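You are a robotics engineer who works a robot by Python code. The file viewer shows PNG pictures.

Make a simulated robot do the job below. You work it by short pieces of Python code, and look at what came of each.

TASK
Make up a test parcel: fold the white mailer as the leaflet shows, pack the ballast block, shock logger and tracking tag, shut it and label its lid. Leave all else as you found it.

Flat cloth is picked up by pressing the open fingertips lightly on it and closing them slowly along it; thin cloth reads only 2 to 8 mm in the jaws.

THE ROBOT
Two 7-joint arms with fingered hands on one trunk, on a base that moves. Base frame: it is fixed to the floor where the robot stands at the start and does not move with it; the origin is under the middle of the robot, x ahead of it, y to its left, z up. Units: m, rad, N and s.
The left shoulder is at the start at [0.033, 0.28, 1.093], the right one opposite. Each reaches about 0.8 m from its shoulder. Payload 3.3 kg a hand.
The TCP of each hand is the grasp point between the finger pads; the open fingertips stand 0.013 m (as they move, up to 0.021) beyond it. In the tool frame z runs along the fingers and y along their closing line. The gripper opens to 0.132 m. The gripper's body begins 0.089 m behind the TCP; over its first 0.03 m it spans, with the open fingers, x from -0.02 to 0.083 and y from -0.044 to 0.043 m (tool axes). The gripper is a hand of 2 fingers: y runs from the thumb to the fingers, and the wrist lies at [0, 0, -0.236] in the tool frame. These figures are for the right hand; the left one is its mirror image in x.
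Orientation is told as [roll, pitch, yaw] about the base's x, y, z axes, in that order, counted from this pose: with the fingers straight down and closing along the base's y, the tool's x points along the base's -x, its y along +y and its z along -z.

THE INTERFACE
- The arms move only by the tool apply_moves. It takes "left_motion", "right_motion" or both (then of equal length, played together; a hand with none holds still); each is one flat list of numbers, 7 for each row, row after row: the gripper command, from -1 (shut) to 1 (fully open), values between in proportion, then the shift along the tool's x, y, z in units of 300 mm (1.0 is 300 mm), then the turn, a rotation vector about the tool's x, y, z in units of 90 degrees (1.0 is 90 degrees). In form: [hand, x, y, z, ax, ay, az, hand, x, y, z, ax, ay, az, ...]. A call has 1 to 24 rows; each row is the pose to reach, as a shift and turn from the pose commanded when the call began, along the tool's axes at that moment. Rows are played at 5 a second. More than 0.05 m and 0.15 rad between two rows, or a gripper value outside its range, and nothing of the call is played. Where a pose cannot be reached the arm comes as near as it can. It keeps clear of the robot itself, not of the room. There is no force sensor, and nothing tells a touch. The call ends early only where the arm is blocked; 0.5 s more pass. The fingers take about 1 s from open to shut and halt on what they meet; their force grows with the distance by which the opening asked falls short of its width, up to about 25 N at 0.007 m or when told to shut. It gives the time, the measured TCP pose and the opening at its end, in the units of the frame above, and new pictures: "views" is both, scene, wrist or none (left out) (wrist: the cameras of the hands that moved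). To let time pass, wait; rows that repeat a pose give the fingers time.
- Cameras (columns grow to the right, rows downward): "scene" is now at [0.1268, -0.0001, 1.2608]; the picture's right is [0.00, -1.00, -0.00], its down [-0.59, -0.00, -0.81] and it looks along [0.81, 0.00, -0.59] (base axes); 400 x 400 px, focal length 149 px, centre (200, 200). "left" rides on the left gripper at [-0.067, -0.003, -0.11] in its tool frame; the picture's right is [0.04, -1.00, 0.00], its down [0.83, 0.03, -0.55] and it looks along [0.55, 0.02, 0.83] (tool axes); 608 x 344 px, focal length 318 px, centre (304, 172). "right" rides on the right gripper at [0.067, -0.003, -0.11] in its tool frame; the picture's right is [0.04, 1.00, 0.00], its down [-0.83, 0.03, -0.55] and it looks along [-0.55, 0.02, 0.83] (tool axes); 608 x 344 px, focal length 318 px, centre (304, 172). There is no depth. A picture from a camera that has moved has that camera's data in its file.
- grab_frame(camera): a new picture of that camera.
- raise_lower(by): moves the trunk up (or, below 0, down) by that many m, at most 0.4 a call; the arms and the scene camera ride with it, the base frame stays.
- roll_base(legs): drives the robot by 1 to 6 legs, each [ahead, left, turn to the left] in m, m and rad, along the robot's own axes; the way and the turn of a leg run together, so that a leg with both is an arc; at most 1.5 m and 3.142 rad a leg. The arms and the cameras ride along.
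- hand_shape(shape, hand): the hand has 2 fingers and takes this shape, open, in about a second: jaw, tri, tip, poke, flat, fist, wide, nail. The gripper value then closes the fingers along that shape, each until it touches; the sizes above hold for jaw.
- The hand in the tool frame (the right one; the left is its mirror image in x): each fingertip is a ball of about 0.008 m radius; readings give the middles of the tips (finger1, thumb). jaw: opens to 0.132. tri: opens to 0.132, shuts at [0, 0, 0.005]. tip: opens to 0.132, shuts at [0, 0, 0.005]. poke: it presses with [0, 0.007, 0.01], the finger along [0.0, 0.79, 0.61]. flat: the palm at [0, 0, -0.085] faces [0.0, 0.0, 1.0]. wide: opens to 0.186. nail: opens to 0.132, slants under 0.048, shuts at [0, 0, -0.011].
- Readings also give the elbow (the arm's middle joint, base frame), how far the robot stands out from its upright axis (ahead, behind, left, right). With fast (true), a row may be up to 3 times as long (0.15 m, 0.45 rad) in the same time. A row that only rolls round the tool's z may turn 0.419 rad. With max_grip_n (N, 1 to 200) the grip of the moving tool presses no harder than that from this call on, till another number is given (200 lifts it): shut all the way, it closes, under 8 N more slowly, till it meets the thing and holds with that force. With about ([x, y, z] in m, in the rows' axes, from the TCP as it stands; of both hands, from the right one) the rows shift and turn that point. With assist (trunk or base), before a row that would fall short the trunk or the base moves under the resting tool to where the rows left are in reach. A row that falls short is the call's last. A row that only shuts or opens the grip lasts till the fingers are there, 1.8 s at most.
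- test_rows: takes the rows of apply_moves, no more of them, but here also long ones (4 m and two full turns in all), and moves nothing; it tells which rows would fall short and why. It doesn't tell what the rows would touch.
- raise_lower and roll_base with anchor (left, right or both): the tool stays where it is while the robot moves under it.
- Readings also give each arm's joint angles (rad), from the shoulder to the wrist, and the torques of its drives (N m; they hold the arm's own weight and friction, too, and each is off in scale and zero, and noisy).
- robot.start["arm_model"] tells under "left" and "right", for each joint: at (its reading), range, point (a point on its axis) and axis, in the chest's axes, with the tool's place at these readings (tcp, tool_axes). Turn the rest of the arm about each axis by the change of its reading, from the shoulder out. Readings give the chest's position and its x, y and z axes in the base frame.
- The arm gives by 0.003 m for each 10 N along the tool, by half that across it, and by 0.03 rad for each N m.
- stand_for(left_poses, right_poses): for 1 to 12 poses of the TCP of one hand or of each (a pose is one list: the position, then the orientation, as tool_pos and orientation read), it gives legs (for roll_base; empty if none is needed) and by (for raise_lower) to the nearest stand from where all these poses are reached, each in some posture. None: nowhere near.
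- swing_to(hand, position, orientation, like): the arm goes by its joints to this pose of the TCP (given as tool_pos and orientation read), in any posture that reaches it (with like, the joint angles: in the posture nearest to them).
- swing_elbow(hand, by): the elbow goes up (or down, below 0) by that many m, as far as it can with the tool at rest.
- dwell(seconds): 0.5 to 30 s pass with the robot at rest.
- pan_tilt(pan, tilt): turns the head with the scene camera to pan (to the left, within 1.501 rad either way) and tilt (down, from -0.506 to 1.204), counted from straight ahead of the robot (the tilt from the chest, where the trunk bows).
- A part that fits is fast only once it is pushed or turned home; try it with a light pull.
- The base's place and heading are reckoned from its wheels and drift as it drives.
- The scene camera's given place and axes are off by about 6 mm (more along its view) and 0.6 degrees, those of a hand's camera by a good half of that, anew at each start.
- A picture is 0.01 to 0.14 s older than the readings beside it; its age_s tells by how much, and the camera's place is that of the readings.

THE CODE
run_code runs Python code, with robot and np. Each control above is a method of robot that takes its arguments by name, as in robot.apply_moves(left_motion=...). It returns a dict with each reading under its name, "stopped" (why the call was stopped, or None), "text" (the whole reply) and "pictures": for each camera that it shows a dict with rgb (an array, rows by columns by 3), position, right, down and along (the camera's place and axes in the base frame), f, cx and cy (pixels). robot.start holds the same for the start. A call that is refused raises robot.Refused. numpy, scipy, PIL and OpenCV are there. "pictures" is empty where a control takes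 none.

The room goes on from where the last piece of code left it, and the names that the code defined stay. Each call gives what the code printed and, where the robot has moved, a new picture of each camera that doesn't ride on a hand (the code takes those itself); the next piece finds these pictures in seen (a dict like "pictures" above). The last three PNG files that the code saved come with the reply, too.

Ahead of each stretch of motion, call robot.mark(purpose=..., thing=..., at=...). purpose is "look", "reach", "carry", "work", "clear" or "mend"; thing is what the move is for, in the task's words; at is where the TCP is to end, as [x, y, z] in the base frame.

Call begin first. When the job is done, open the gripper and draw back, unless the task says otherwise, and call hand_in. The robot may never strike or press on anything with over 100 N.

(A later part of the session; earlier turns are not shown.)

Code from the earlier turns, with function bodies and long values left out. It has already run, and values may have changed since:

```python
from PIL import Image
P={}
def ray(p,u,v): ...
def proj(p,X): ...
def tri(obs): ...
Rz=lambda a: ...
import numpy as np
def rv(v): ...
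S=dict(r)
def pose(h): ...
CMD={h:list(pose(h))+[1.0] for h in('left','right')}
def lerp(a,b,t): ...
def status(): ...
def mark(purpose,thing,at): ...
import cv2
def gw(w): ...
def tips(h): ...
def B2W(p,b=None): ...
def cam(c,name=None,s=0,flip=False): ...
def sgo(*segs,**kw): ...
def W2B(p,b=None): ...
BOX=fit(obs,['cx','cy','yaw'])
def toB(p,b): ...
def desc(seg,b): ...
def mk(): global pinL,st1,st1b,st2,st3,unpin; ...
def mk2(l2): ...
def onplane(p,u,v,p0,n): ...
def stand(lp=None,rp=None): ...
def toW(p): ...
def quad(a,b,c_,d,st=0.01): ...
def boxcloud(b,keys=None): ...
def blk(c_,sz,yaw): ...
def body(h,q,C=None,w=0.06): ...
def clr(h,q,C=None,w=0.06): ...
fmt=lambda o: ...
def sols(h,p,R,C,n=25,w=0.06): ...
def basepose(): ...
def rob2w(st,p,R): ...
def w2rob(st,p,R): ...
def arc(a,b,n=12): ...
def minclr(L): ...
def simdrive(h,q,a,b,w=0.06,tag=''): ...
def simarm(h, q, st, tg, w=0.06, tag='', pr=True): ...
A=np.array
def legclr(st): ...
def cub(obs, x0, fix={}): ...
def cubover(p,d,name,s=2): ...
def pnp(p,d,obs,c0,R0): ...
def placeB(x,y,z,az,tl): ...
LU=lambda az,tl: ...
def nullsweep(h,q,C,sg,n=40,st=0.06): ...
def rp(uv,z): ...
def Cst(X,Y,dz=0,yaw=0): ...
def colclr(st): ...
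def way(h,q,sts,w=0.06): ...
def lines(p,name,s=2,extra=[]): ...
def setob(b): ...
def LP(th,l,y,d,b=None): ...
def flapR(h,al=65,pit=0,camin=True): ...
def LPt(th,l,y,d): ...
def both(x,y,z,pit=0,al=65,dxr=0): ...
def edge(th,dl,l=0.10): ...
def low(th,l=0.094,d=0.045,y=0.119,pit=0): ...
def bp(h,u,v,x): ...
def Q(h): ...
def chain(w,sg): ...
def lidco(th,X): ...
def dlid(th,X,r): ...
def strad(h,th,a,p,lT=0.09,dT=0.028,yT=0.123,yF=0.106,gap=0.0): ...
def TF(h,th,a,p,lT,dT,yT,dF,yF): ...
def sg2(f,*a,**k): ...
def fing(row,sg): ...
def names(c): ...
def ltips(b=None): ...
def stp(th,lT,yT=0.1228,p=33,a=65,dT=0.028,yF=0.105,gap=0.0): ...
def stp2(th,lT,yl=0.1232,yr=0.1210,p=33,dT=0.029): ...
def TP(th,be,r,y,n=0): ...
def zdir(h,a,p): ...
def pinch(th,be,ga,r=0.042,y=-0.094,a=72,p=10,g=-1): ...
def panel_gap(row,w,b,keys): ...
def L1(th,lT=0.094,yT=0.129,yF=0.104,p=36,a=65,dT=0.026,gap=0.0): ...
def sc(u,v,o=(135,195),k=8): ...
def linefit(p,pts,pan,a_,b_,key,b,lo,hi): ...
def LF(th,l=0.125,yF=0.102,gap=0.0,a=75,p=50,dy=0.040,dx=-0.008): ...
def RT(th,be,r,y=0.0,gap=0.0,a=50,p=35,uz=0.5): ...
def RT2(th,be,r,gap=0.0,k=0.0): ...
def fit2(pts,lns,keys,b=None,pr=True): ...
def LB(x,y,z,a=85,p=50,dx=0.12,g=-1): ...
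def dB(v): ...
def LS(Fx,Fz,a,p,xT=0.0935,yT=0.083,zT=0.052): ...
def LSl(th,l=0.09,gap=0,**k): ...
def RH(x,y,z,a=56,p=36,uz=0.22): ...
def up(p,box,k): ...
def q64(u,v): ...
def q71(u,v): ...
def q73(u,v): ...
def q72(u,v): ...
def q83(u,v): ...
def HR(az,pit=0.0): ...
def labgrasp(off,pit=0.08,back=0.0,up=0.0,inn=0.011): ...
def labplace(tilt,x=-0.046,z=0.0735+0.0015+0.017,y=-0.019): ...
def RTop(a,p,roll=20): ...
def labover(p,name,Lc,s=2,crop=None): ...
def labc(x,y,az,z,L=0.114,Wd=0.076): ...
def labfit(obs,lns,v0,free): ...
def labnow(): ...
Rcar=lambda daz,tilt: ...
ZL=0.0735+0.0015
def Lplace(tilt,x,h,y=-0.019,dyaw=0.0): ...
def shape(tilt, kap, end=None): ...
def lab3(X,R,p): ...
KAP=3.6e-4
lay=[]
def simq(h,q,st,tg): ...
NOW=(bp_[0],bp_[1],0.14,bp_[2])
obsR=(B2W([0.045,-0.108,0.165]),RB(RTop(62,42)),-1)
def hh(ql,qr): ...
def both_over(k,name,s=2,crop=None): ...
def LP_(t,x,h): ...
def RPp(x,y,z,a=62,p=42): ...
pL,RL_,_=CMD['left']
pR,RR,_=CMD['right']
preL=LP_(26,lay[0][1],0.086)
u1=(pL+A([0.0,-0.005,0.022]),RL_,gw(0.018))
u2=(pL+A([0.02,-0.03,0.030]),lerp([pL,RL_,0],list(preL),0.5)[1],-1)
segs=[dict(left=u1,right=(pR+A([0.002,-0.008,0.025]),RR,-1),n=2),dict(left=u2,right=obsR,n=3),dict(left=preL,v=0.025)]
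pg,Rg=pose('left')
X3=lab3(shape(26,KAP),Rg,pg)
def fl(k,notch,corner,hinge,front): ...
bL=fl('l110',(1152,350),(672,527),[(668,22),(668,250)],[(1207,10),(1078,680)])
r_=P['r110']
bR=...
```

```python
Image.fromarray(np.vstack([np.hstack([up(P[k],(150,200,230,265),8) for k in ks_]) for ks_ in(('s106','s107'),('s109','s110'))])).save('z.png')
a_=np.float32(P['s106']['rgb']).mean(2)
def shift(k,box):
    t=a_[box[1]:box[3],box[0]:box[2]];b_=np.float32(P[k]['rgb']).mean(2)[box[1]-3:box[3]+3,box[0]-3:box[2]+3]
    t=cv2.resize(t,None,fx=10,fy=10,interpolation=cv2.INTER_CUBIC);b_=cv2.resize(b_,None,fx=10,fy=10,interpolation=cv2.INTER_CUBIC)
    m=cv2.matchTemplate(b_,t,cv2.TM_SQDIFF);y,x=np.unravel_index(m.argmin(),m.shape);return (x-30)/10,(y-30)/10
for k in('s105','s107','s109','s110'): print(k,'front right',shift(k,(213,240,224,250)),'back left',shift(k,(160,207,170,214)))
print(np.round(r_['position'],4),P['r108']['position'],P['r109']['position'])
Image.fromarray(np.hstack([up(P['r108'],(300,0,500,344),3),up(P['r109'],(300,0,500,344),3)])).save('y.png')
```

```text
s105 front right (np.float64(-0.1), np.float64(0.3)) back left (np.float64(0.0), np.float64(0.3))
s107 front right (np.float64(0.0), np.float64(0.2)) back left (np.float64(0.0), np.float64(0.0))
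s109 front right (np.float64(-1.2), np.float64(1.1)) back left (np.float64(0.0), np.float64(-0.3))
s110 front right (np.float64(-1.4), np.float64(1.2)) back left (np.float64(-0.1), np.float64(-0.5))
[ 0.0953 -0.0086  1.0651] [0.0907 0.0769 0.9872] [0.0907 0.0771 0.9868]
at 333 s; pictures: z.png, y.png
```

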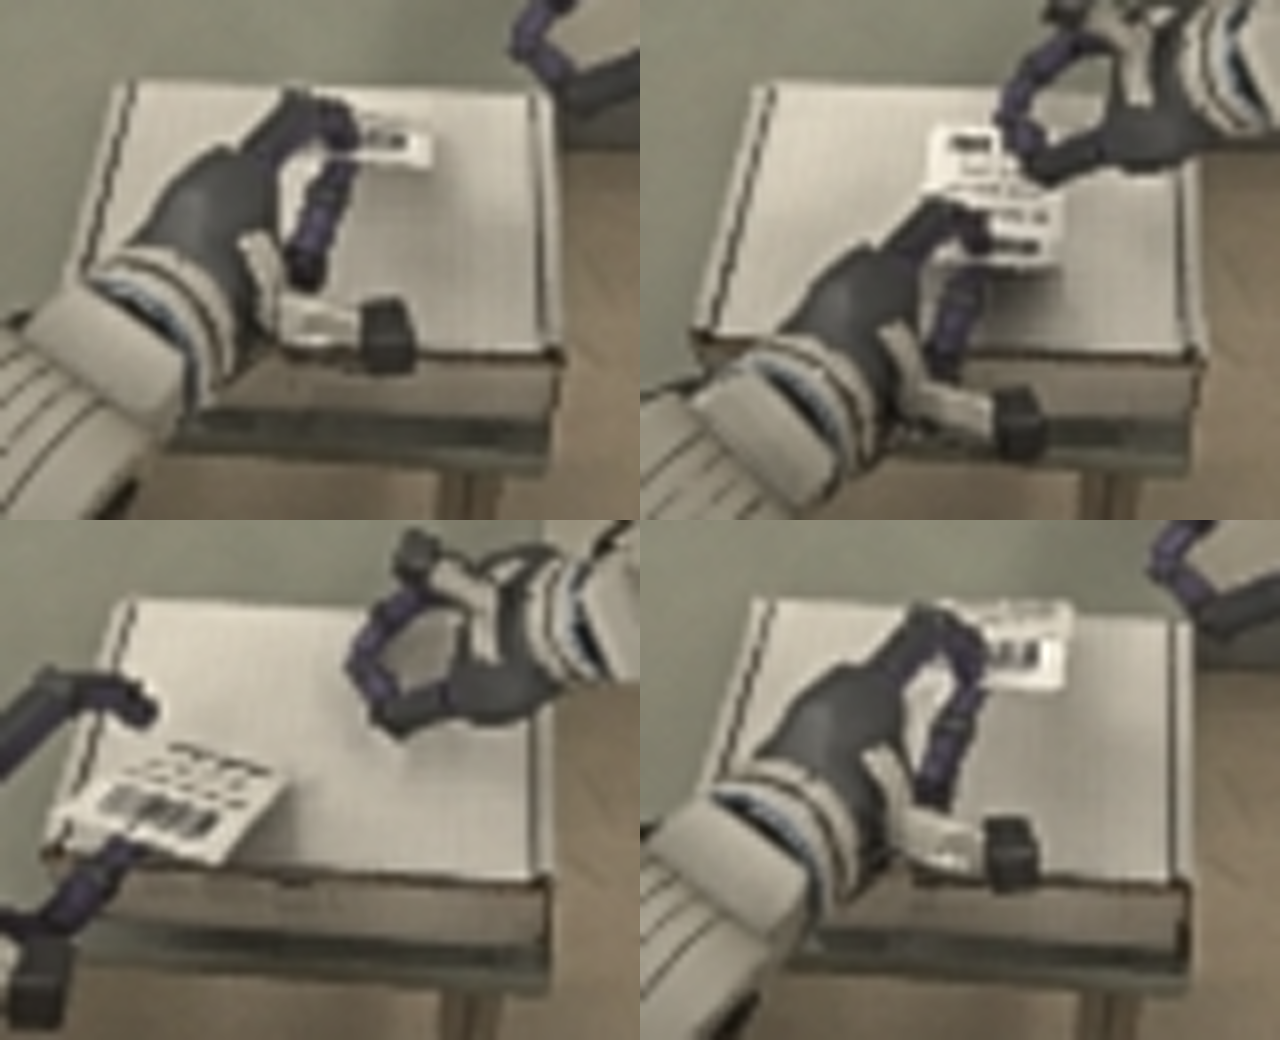

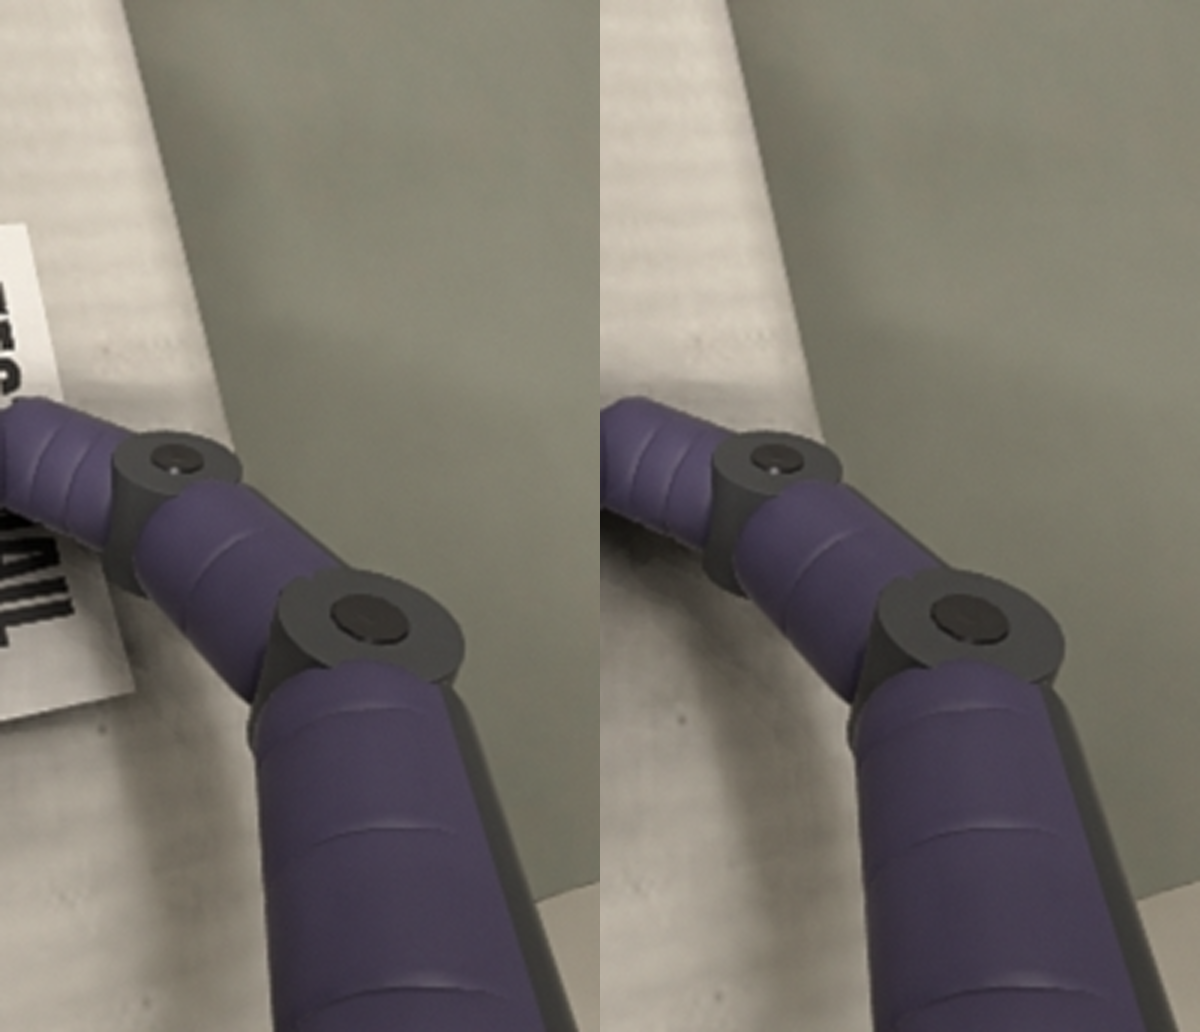

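```python
def inB(p,b):
    q=dict(p);Rb=Rz(-b['yaw']);q['position']=W2B(p['position'],b)
    for k in('right','down','along'): q[k]=Rb@p[k]
    return q
bR['yaw']=bL['yaw']=-0.030
rB,lB_=inB(P['r110'],bR),inB(P['l110'],bL)
FR,e1_=tri([(rB,53,44.5),(lB_,306,55.5)]);KR,e2_=tri([(rB,167,64.5),(lB_,291.5,60.5)])
print('FR',FR,e1_,'kink',KR,e2_,np.linalg.norm(KR-FR))
o,d=ray(lB_,319.5,241);ts=np.linspace(0.08,0.2,1200);Xs=o+np.outer(ts,d);i=np.argmin(np.abs(np.linalg.norm(Xs-FR,axis=1)-0.076)+(ts<0.125));print('FL',Xs[i])
o,d=ray(rB,283.5,102.5)
for z in(0.095,0.1,0.105,0.11):
    X=o+d*(z-o[2])/d[2];print(z,np.round(X,4),round(np.linalg.norm(X-KR)+np.linalg.norm(KR-FR),4),np.round(proj(lB_,X)*2))
rB6,lB6=inB(P['r106'],dict(BOX,cx=0.0943,cy=0.1229,yaw=0.0012)),inB(P['l106'],dict(BOX,cx=0.0982,cy=0.1274,yaw=0))
print('before',tri([(rB6,53.5,52.5),(lB6,296,57.5)]),tri([(rB6,259,109.5),(lB6,339,74)]))
print(W2B(pose('left')[0],bL),np.round([W2B(t,bL) for t in tips('left')],4))
```

```text
FR [-0.0349 -0.0585  0.1632] [array([ 0. , -0.2]), array([ 0.1, -0.1])] kink [ 0.001  -0.0599  0.1517] [array([ 0.2, -1.2]), array([ 0.5, -0.9])] 0.03770799806447177
FL [-0.0345  0.0173  0.1593]
0.095 [ 0.0655 -0.0564  0.095 ] 0.1237 [649. 144.]
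0.1 [ 0.064  -0.0585  0.1   ] 0.1192 [639. 137.]
0.105 [ 0.0624 -0.0606  0.105 ] 0.1149 [629. 131.]
0.11 [ 0.0609 -0.0627  0.11  ] 0.1108 [618. 125.]
before (array([-0.0372, -0.0594,  0.1658]), [array([ 0. , -0.5]), array([ 0.2, -0.4])]) (array([ 0.0463, -0.058 ,  0.0925]), [array([ 0., -0.]), array([-0., -0.])])
[-0.0291 -0.0187  0.162 ] [[-0.029  -0.0185  0.1637]
 [-0.0321 -0.0193  0.1524]]
at 333 s; pictures: none, as the robot has not moved
```

```python
for c in('right','left'): cam(c,c[0]+'111',0)
Image.fromarray(np.hstack([up(P['l110'],(270,40,370,260),4),up(P['l111'],(270,40,370,260),4),up(P['r111'],(40,0,310,220),4)])).save('z.png')
print(S['left_width'],S['left_fingertips'])
```

```text
0.0114 [[0.0, 0.0015, -0.0008], [0.0, -0.0099, 0.002]]
at 333 s; pictures: z.png
```

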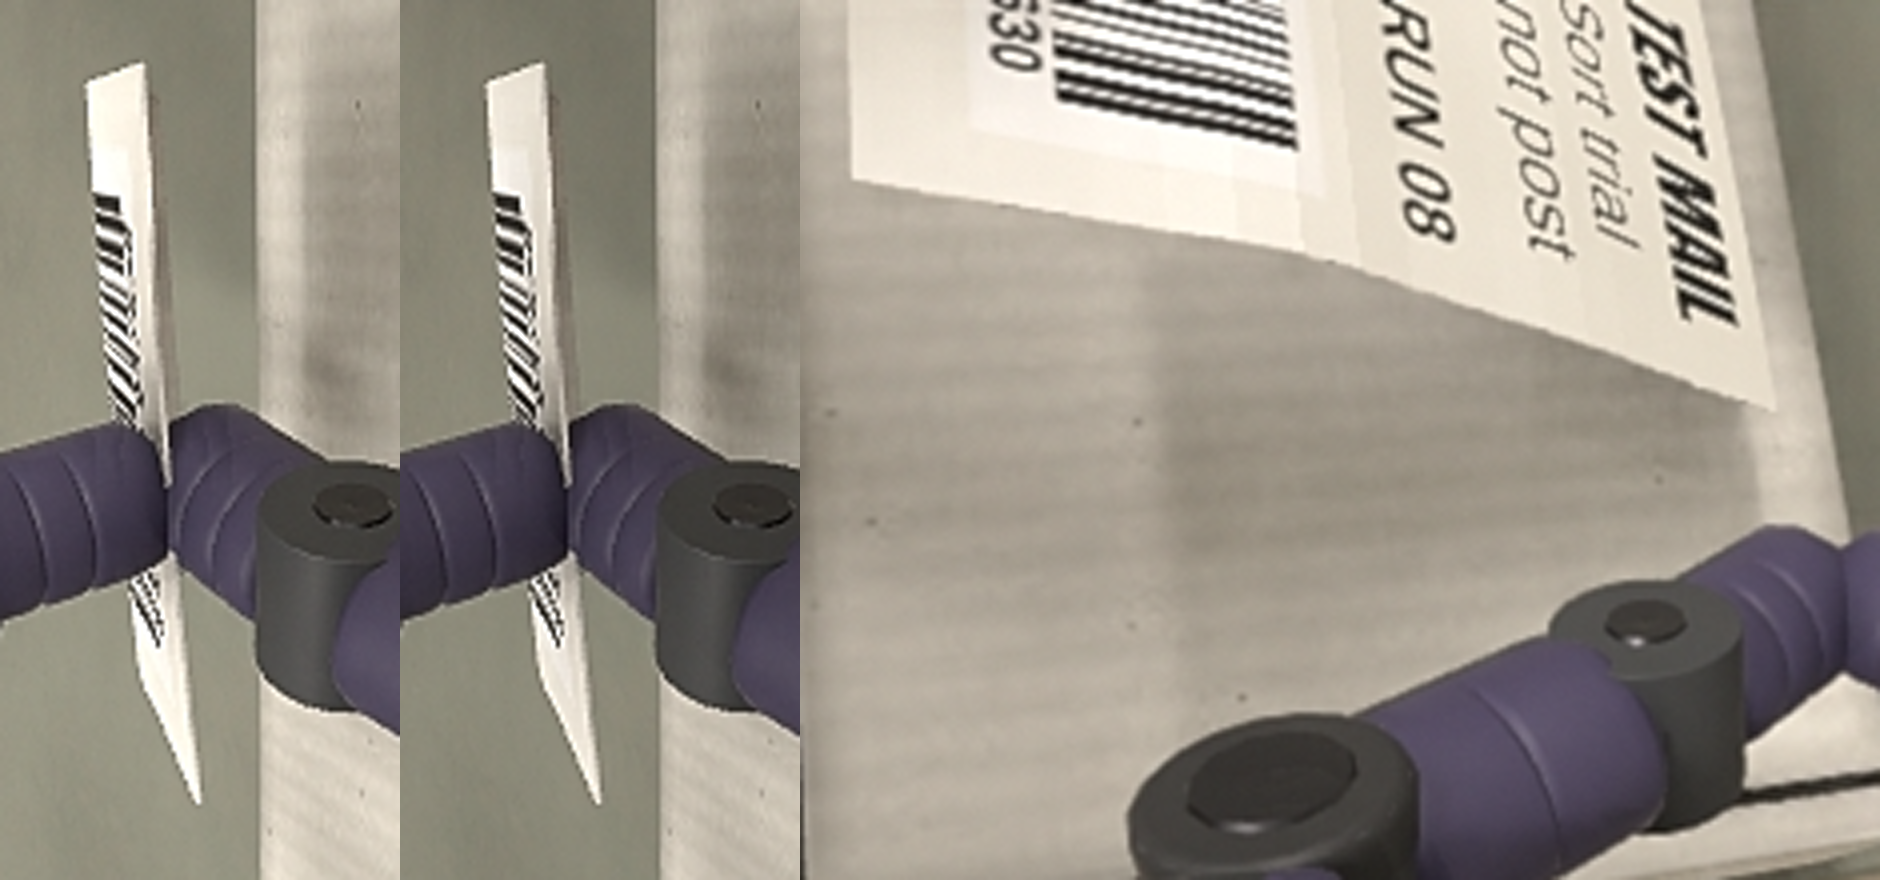

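```python
BOX.update(cx=bR['cx'],cy=bR['cy'],yaw=-0.030);bR=dict(BOX);setob(BOX)
pc0,Rc0,_=CMD['left'];K0=B2W(KR+A([0.0002,0.038,-0.002]),bL)
def LK(ts,hk,dx=0.0):
    Rb=Rz(bL['yaw']);dR=Rb@rv([0,np.radians(ts-17.8),0])@rv([np.radians(2.5),0,0])@Rb.T
    K=B2W([0.058-np.sqrt(0.078**2-min(hk,0.0486)**2)+dx,-0.019,ZL+hk],bL)
    return (K+dR@(pc0-K0),dR@Rc0,-1)
lay2=[(19,0.056),(20,0.043),(22,0.030),(25,0.017),(29,0.004)]
for x in lay2: print(x,np.round(W2B(LK(*x)[0],bL),4),panel_gap(LK(*x),0.008,dict(bL,lid=90),['lid','f']))
hov=RPp(0.030,-0.019,0.100)
segs=[dict(left=LK(*x)) for x in lay2[:3]]+[dict(left=LK(*lay2[3]),right=RPp(0.036,-0.06,0.133),n=2),dict(left=LK(*lay2[4]),right=hov,n=2)]
q=simarm('left',Q('left'),NOW,[s_['left'][:2] for s_ in segs],w=0,tag='L');qr=simarm('right',Q('right'),NOW,[hov[:2]],w=0,tag='R');print(hh(q,qr))
for x in(0.012,0.0):
    qr2=simarm('right',qr,NOW,[RPp(x,-0.025,0.08)[:2]],w=0,pr=False);print(x,hh(q,qr2))
mark('mend','label',segs[-1]['left'][0])
sgo(*segs);status()
X3=X3*0+[0,0,-5]
for c in('right','left','scene'): cam(c,c[0]+'112',0)
both_over('r112','right.png');both_over('l112','left.png')
```

```text
(19, 0.056) [-0.0295 -0.0177  0.1433] {'Flid': 0.0684, 'Ff': 0.0923, 'Tlid': 0.0414, 'Tf': 0.0415}
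(20, 0.043) [-0.0333 -0.0177  0.1308] {'Flid': 0.0556, 'Ff': 0.0804, 'Tlid': 0.0306, 'Tf': 0.0302}
(22, 0.03) [-0.0398 -0.0177  0.1187] {'Flid': 0.0432, 'Ff': 0.0672, 'Tlid': 0.0215, 'Tf': 0.021}
(25, 0.017) [-0.0432 -0.0177  0.107 ] {'Flid': 0.031, 'Ff': 0.057, 'Tlid': 0.0106, 'Tf': 0.0122}
(29, 0.004) [-0.0438 -0.0177  0.0957] {'Flid': 0.0189, 'Ff': 0.0502, 'Tlid': -0.0004, 'Tf': 0.004}
L rows 5 err 0.000 mar 0.49 box 0.005 leaf 0.470 disp 0.587 wall 0.697 table 0.142 q [ 0.46  0.37 -1.25  1.98  0.39 -1.14  0.73] elb [-0.23  0.43  0.98]
R rows 3 err 0.000 mar 0.75 box 0.019 leaf 0.488 disp 0.530 wall 0.615 table 0.146 q [ 1.19  0.35 -1.55  1.49 -0.52 -0.31  2.58] elb [-0.06 -0.28  1.13]
0.02
0.012 0.011
0.0 0.006
left p [0.0513 0.1155 0.8777] err [-1.2  2.1  1. ] aerr 0.005 w 0.0111 q [0.447, 0.365, -1.244, 1.993, 0.414, -1.141, 0.702] tq [6.95, 0.07, 4.23, 5.54, 0.23, 0.4, 0.08]
right p [0.1272 0.1031 0.887 ] err [0.7 1.5 0.6] aerr 0.004 w 0.0002 q [1.203, 0.353, -1.576, 1.484, -0.508, -0.3, 2.588] tq [10.11, -1.28, 5.07, 1.31, 0.91, -0.01, 0.04]
at 335 s; pictures: scene, right.png, left.png
```

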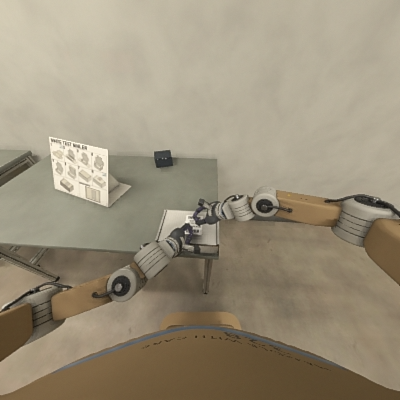

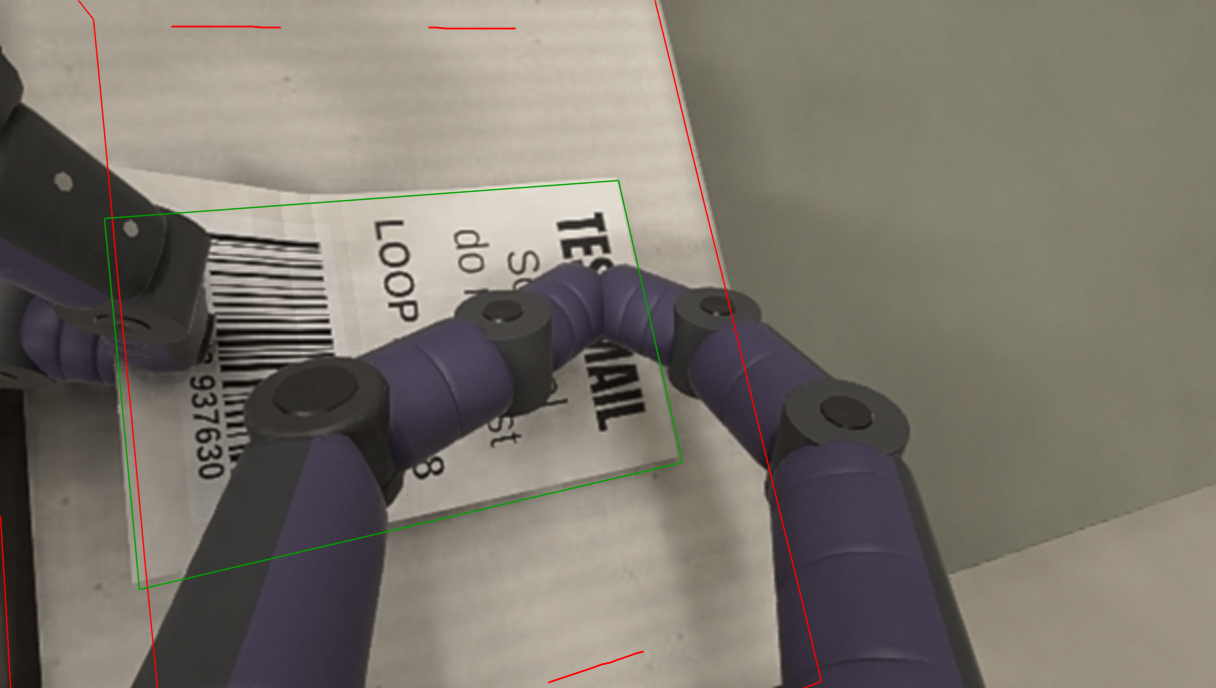

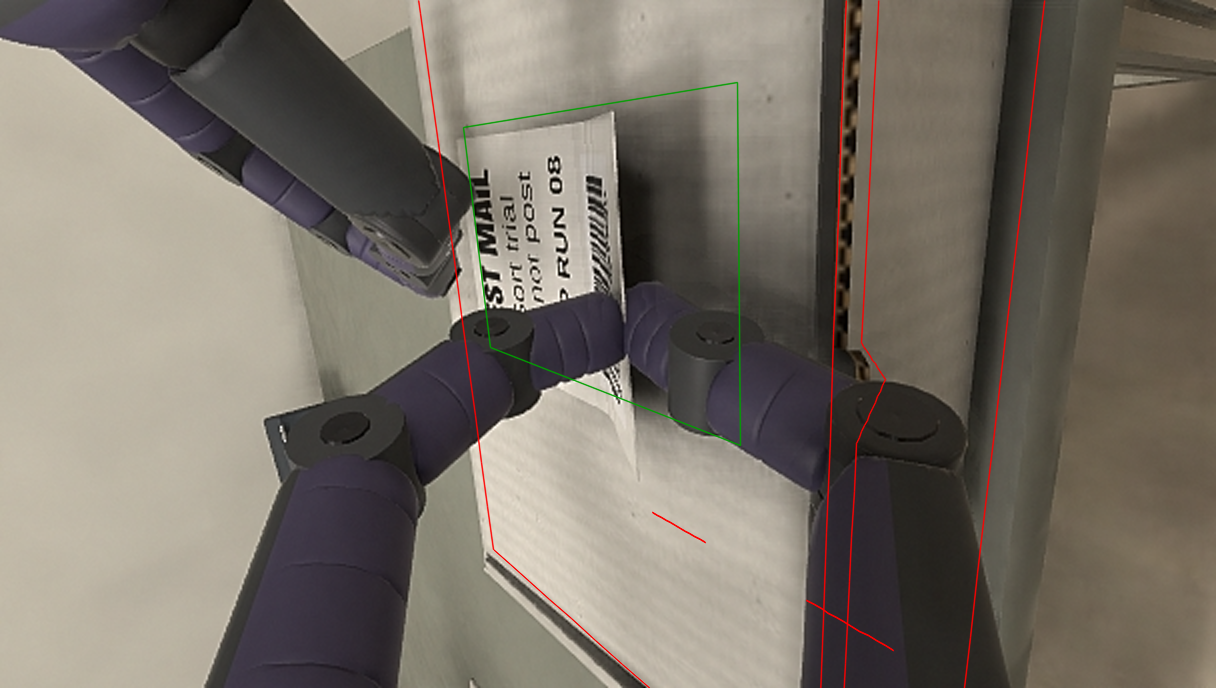

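```python
mark('work','label',RPp(0.031,-0.019,0.077)[0])
for z in(0.0805,0.0765):
    sgo(dict(right=RPp(0.031,-0.019,z),n=2))
    p_,R_=pose('right');print(z,'err',np.round((p_-CMD['right'][0])*1000,1),np.round([W2B(t) for t in tips('right')],4).tolist(),S['right_fingertips'],S['right_joint torques'])
for c in('right','left'): cam(c,c[0]+'113',0)
both_over('r113','right.png');both_over('l113','left.png')
```

```text
0.0805 err [0.3 0.9 1.8] [[0.0446, -0.0214, 0.0864], [0.0356, -0.0212, 0.0849]] [[0.0004, 0.0063, 0.0048], [-0.0004, -0.0026, 0.0028]] [9.15, -1.41, 3.84, 0.28, 0.52, -0.07, 0.0]
0.0765 err [-0.8  0.5  5.7] [[0.0435, -0.0217, 0.0863], [0.0345, -0.0215, 0.0848]] [[0.0004, 0.0063, 0.0048], [-0.0004, -0.0026, 0.0028]] [7.55, -1.02, 2.26, -0.66, -0.08, -0.26, 0.0]
at 336 s; pictures: scene, right.png, left.png
```

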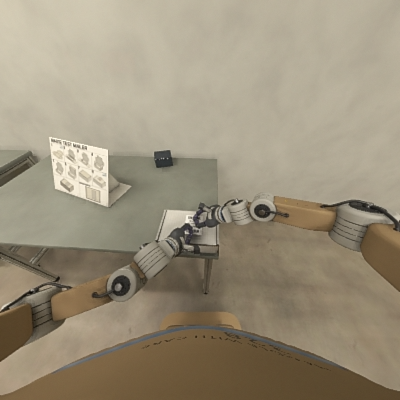

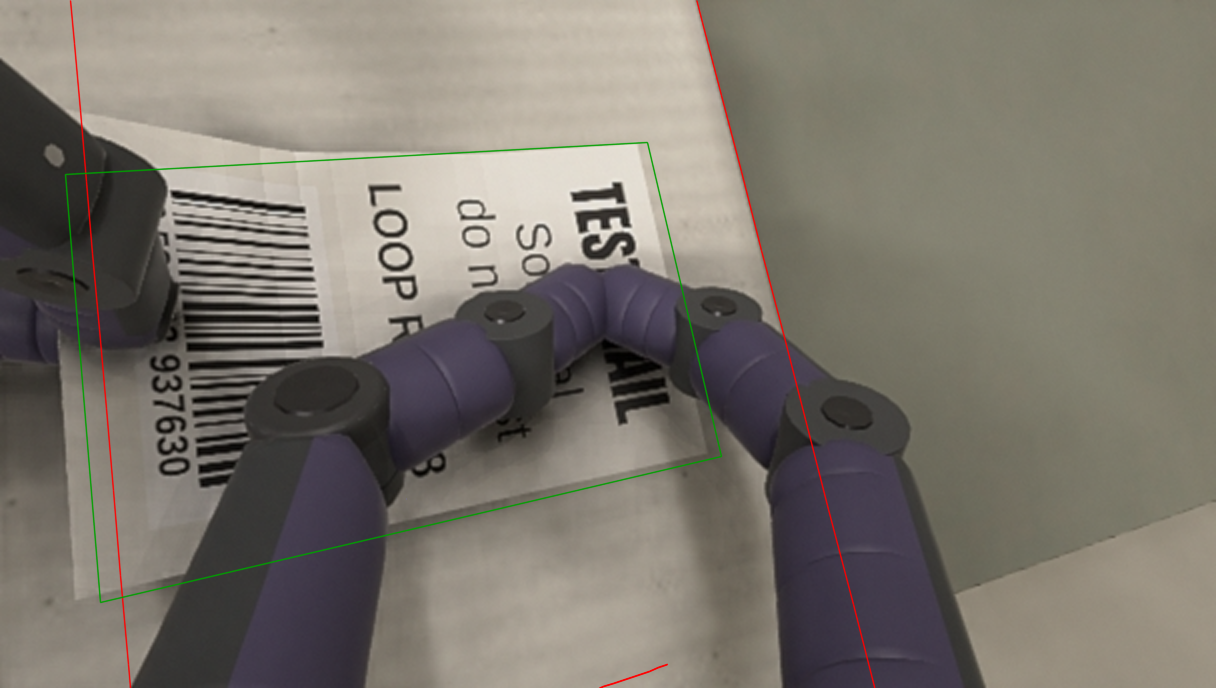

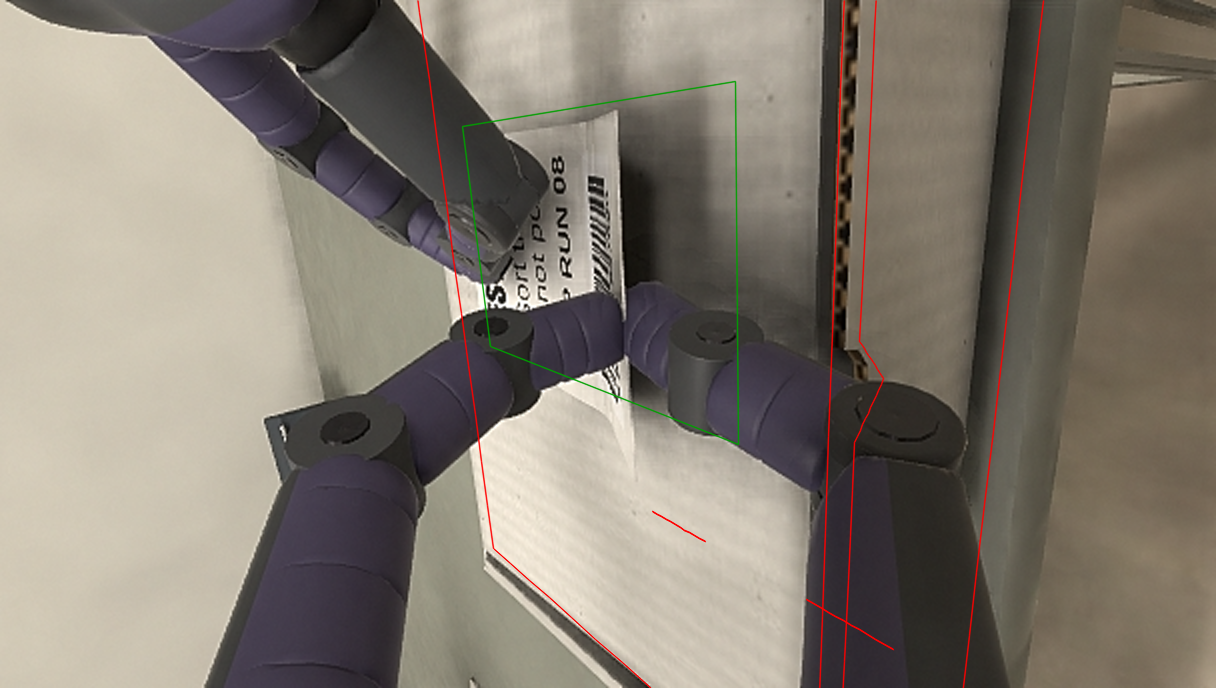

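```python
sgo(dict(right=RPp(0.031,-0.019,0.0715),n=2))
p_,R_=pose('right');print('err',np.round((p_-CMD['right'][0])*1000,1),np.round([W2B(t) for t in tips('right')],4).tolist(),S['right_joint torques'])
pL,RL_,_=CMD['left']
o1=(pL+0.0075*RL_[:,1],RL_,gw(0.016));o2=(o1[0]+dB([-0.013,0.001,0.001]),RL_,gw(0.016))
mark('clear','label',o2[0])
sgo(dict(left=o1),dict(left=o2,n=3))
status();print(np.round([W2B(t,bL) for t in tips('left')],4))
for c in('right','left'): cam(c,c[0]+'114',0)
both_over('r114','right.png');both_over('l114','left.png')
```

```text
err [-2.4  1.8  8.9] [[0.0427, -0.0212, 0.0845], [0.0322, -0.021, 0.0847]] [5.08, 0.0, -0.83, -2.47, -1.34, -0.95, 0.02]
left p [0.0457 0.1153 0.8839] err [1.4 0.9 0.4] aerr 0.007 w 0.0145 q [0.475, 0.379, -1.292, 2.019, 0.466, -1.162, 0.7] tq [5.89, -0.9, 1.92, 7.46, -0.27, 0.06, 0.02]
right p [0.1251 0.1036 0.8668] err [-2.4  2.   8.9] aerr 0.016 w 0.0002 q [1.15, 0.342, -1.585, 1.433, -0.445, -0.278, 2.524] tq [5.29, 0.84, -0.63, -3.88, -1.13, -1.26, 0.01]
[[-0.0486 -0.0166  0.1059]
 [-0.0573 -0.0166  0.0913]]
at 338 s; pictures: scene, right.png, left.png
```

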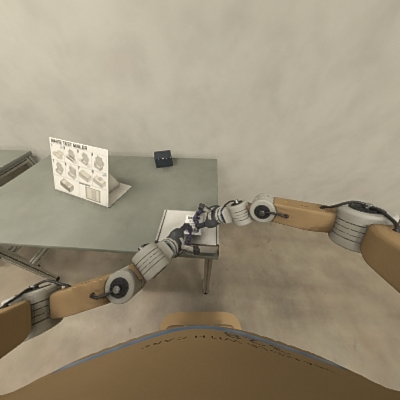

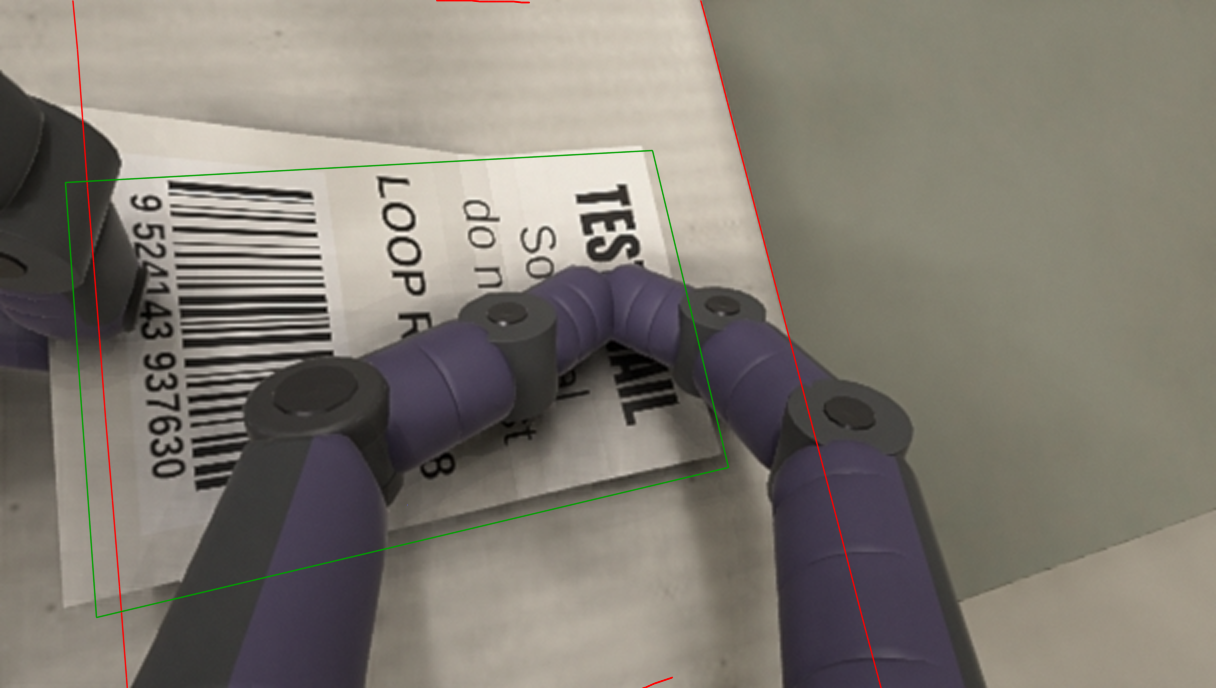

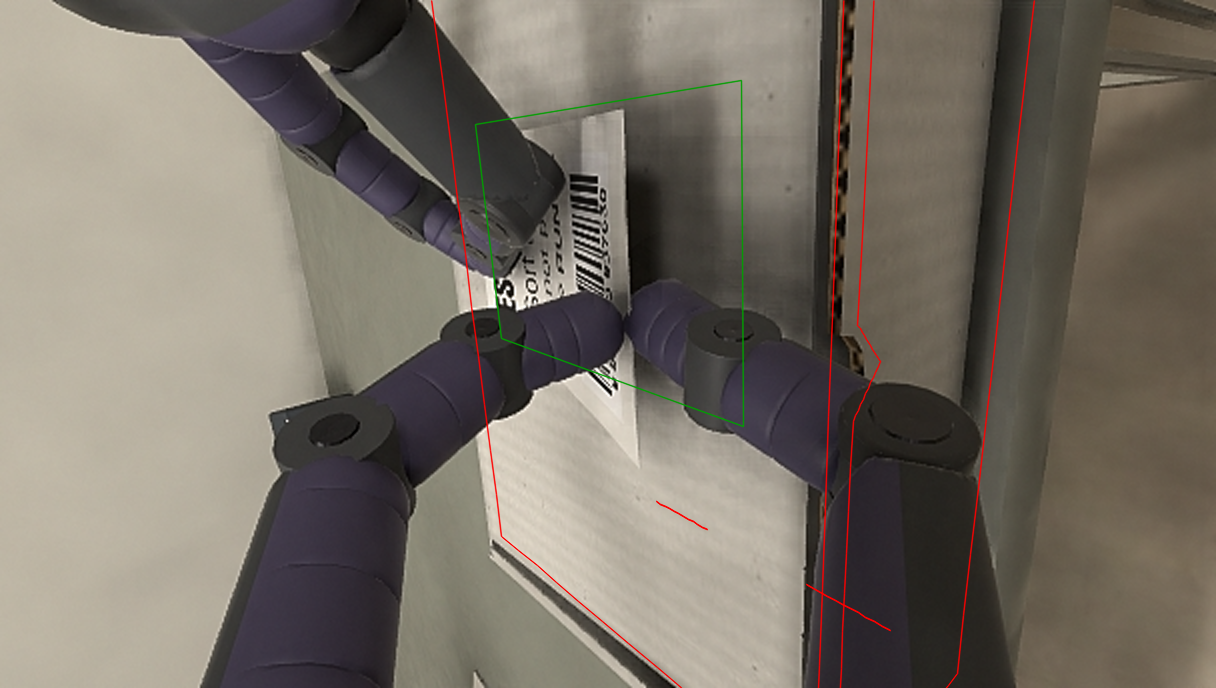

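```python
pL,RL_,_=CMD['left']
print(S['left_fingertips'],S['left_width'])
o3=(pL+0.008*RL_[:,1]+dB([0,0,-0.002]),RL_,gw(0.036))
sgo(dict(left=o3,n=2))
status();print(S['left_fingertips'],np.round([W2B(t,bL) for t in tips('left')],4))
for c in('right','left'): cam(c,c[0]+'115',0)
both_over('r115','right.png');both_over('l115','left.png')
```

```text
[[-0.0005, 0.0037, -0.0001], [-0.0003, -0.0131, 0.0025]] 0.0145
left p [0.0473 0.1139 0.8895] err [-2.  -0.1  1.8] aerr 0.003 w 0.0358 q [0.463, 0.368, -1.243, 2.021, 0.401, -1.176, 0.716] tq [7.2, -1.03, 4.28, 5.21, 0.19, 0.51, 0.08]
right p [0.1251 0.1036 0.8668] err [-2.4  2.1  8.9] aerr 0.015 w 0.0002 q [1.15, 0.339, -1.585, 1.424, -0.443, -0.274, 2.522] tq [5.49, 0.63, -0.73, -3.26, -1.27, -1.13, 0.06]
[[0.0, 0.0256, 0.0045], [0.0006, -0.0271, 0.005]] [[-0.0295 -0.0196  0.1255]
 [-0.0624 -0.0173  0.0844]]
at 340 s; pictures: scene, right.png, left.png
```

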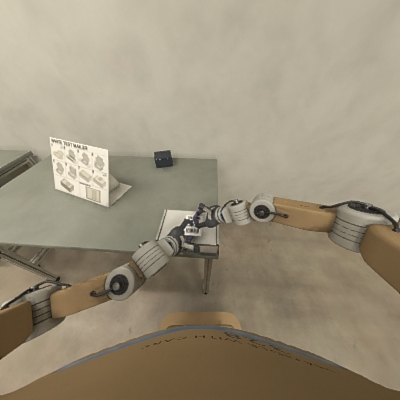

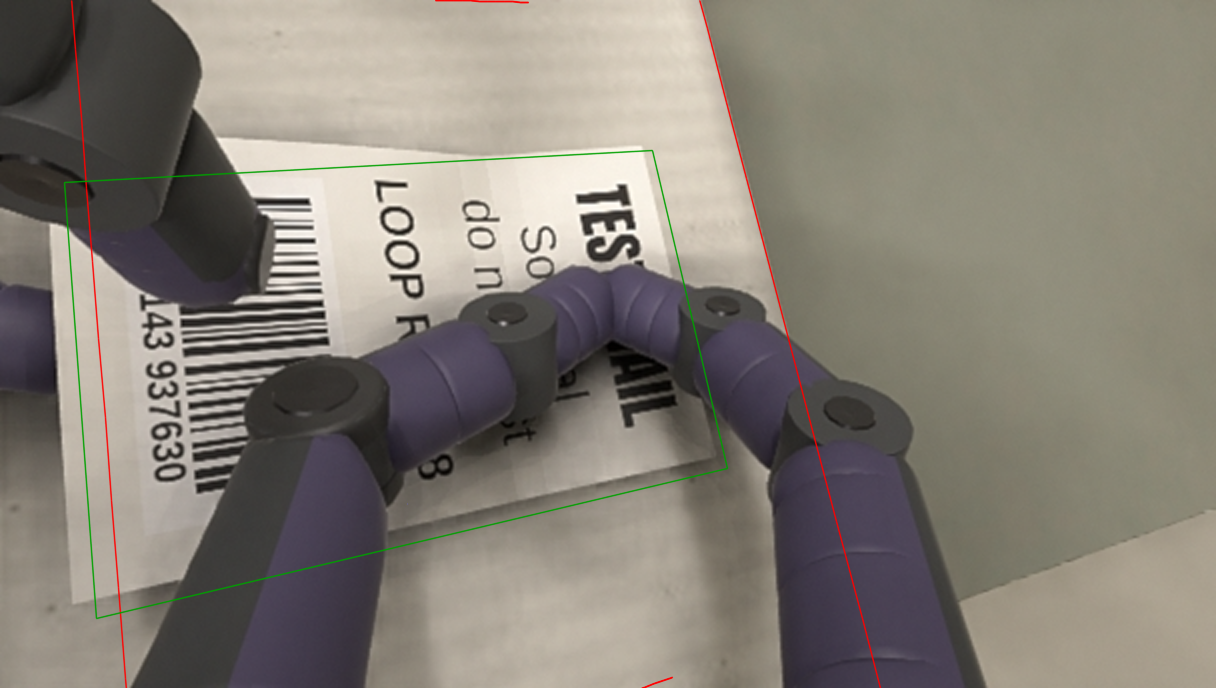

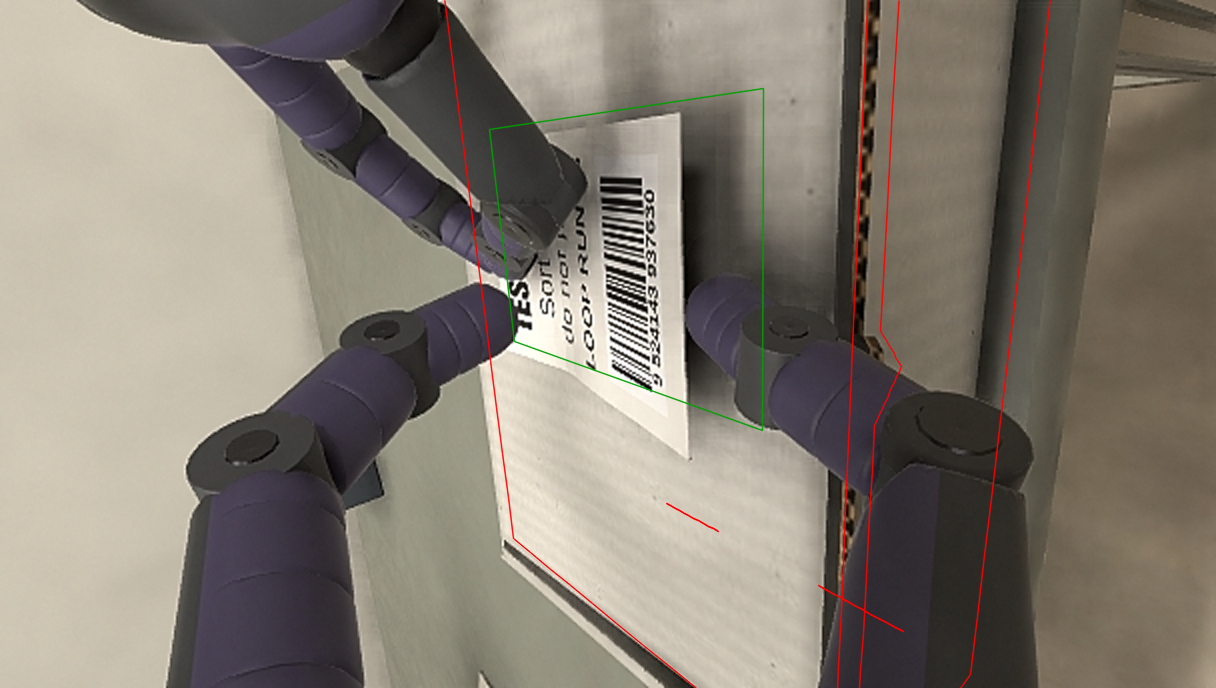

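```python
pL,RL_,g_=CMD['left']
o4=(pL+dB([-0.020,0.003,0.003]),RL_,g_)
mark('clear','label',o4[0])
sgo(dict(left=o4,n=3))
status()
for c in('right','left'): cam(c,c[0]+'116',0)
both_over('r116','right.png');both_over('l116','left.png')
```

```text
left p [0.0286 0.117  0.8925] err [-0.9 -0.6  1.8] aerr 0.006 w 0.0362 q [0.531, 0.403, -1.428, 2.089, 0.661, -1.21, 0.621] tq [7.67, -0.75, 4.4, 4.84, 0.14, 0.49, 0.07]
right p [0.1253 0.1037 0.8668] err [-2.2  2.1  8.9] aerr 0.015 w 0.0002 q [1.15, 0.339, -1.585, 1.422, -0.443, -0.274, 2.522] tq [5.51, 0.61, -0.75, -3.15, -1.27, -1.11, 0.07]
at 341 s; pictures: scene, right.png, left.png
```

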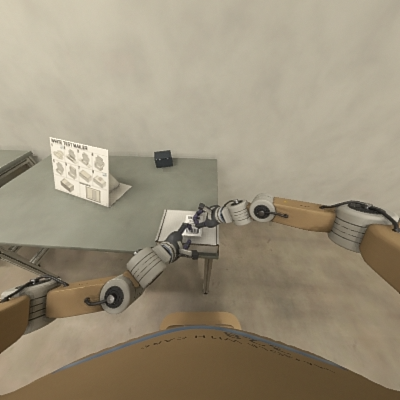

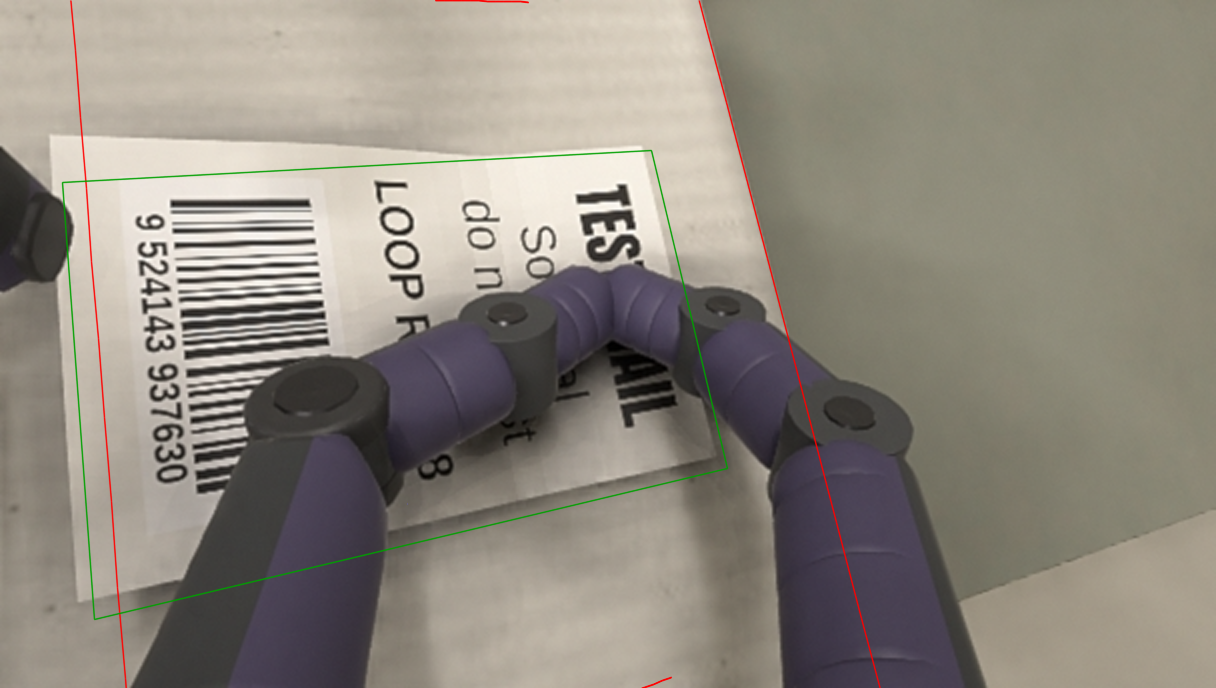

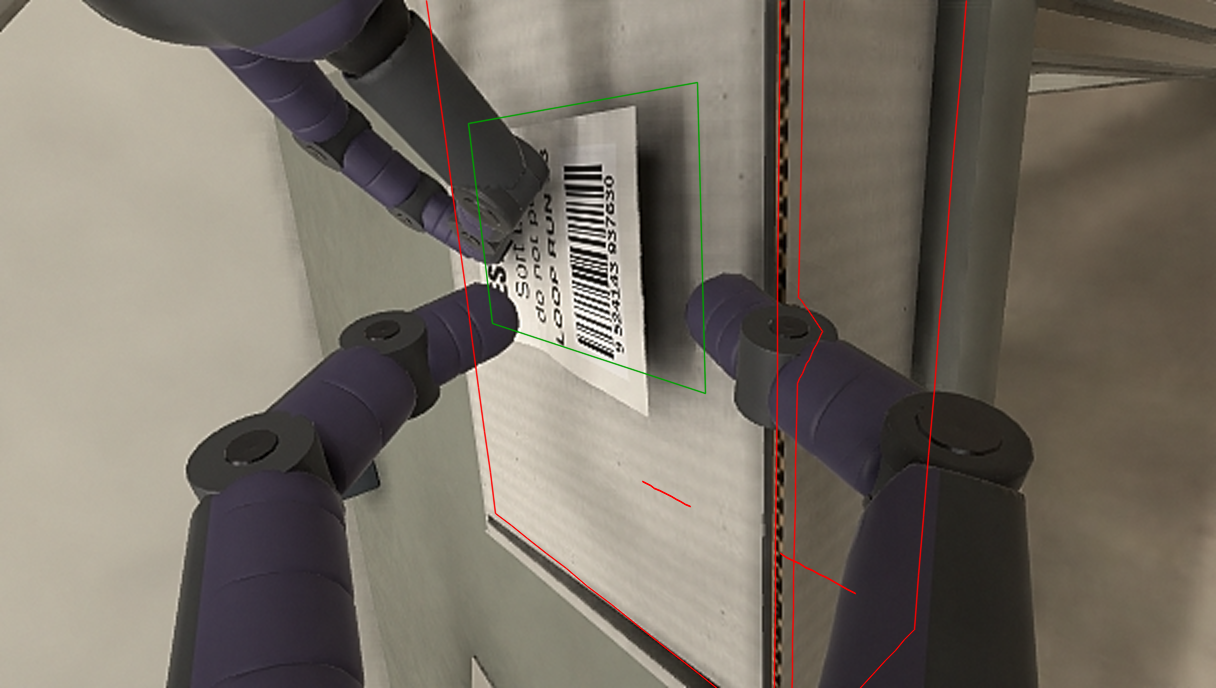

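```python
pL,RL_,g_=CMD['left']
restL=(B2W([-0.045,0.195,0.150]),HR(-1.25,0.42),gw(0.07))
mL=(pL+dB([-0.004,0.05,0.028]),lerp([pL,RL_,0],list(restL),0.3)[1],gw(0.04))
q=simarm('left',Q('left'),NOW,[mL[:2],restL[:2]],w=0.05,tag='L')
mark('clear','label',restL[0])
sgo(dict(left=mL),dict(left=restL))
mark('work','label',RPp(-0.04,-0.019,0.076)[0])
def rep(): 
    p_,R_=pose('right');print('err',np.round((p_-CMD['right'][0])*1000,1),np.round([W2B(t) for t in tips('right')],4).tolist(),S['right_joint torques'])
sgo(dict(right=RPp(0.020,-0.019,0.0750)),dict(right=RPp(-0.004,-0.019,0.0745),v=0.01),dict(right=RPp(-0.038,-0.019,0.0755),v=0.01));rep()
for c in('right','left'): cam(c,c[0]+'117',0)
both_over('r117','right.png');both_over('l117','left.png')
```

```text
L rows 8 err 0.000 mar 0.28 box 0.009 leaf 0.292 disp 0.552 wall 0.714 table 0.147 q [ 0.76  1.06 -0.98  1.49 -0.75  0.63  0.65] elb [-0.24  0.59  1.13]
err [1.1 1.2 3.2] [[-0.0227, -0.0217, 0.0828], [-0.0333, -0.0214, 0.083]] [7.16, -1.48, 2.84, 1.45, -0.02, 0.17, 0.08]
at 346 s; pictures: scene, right.png, left.png
```

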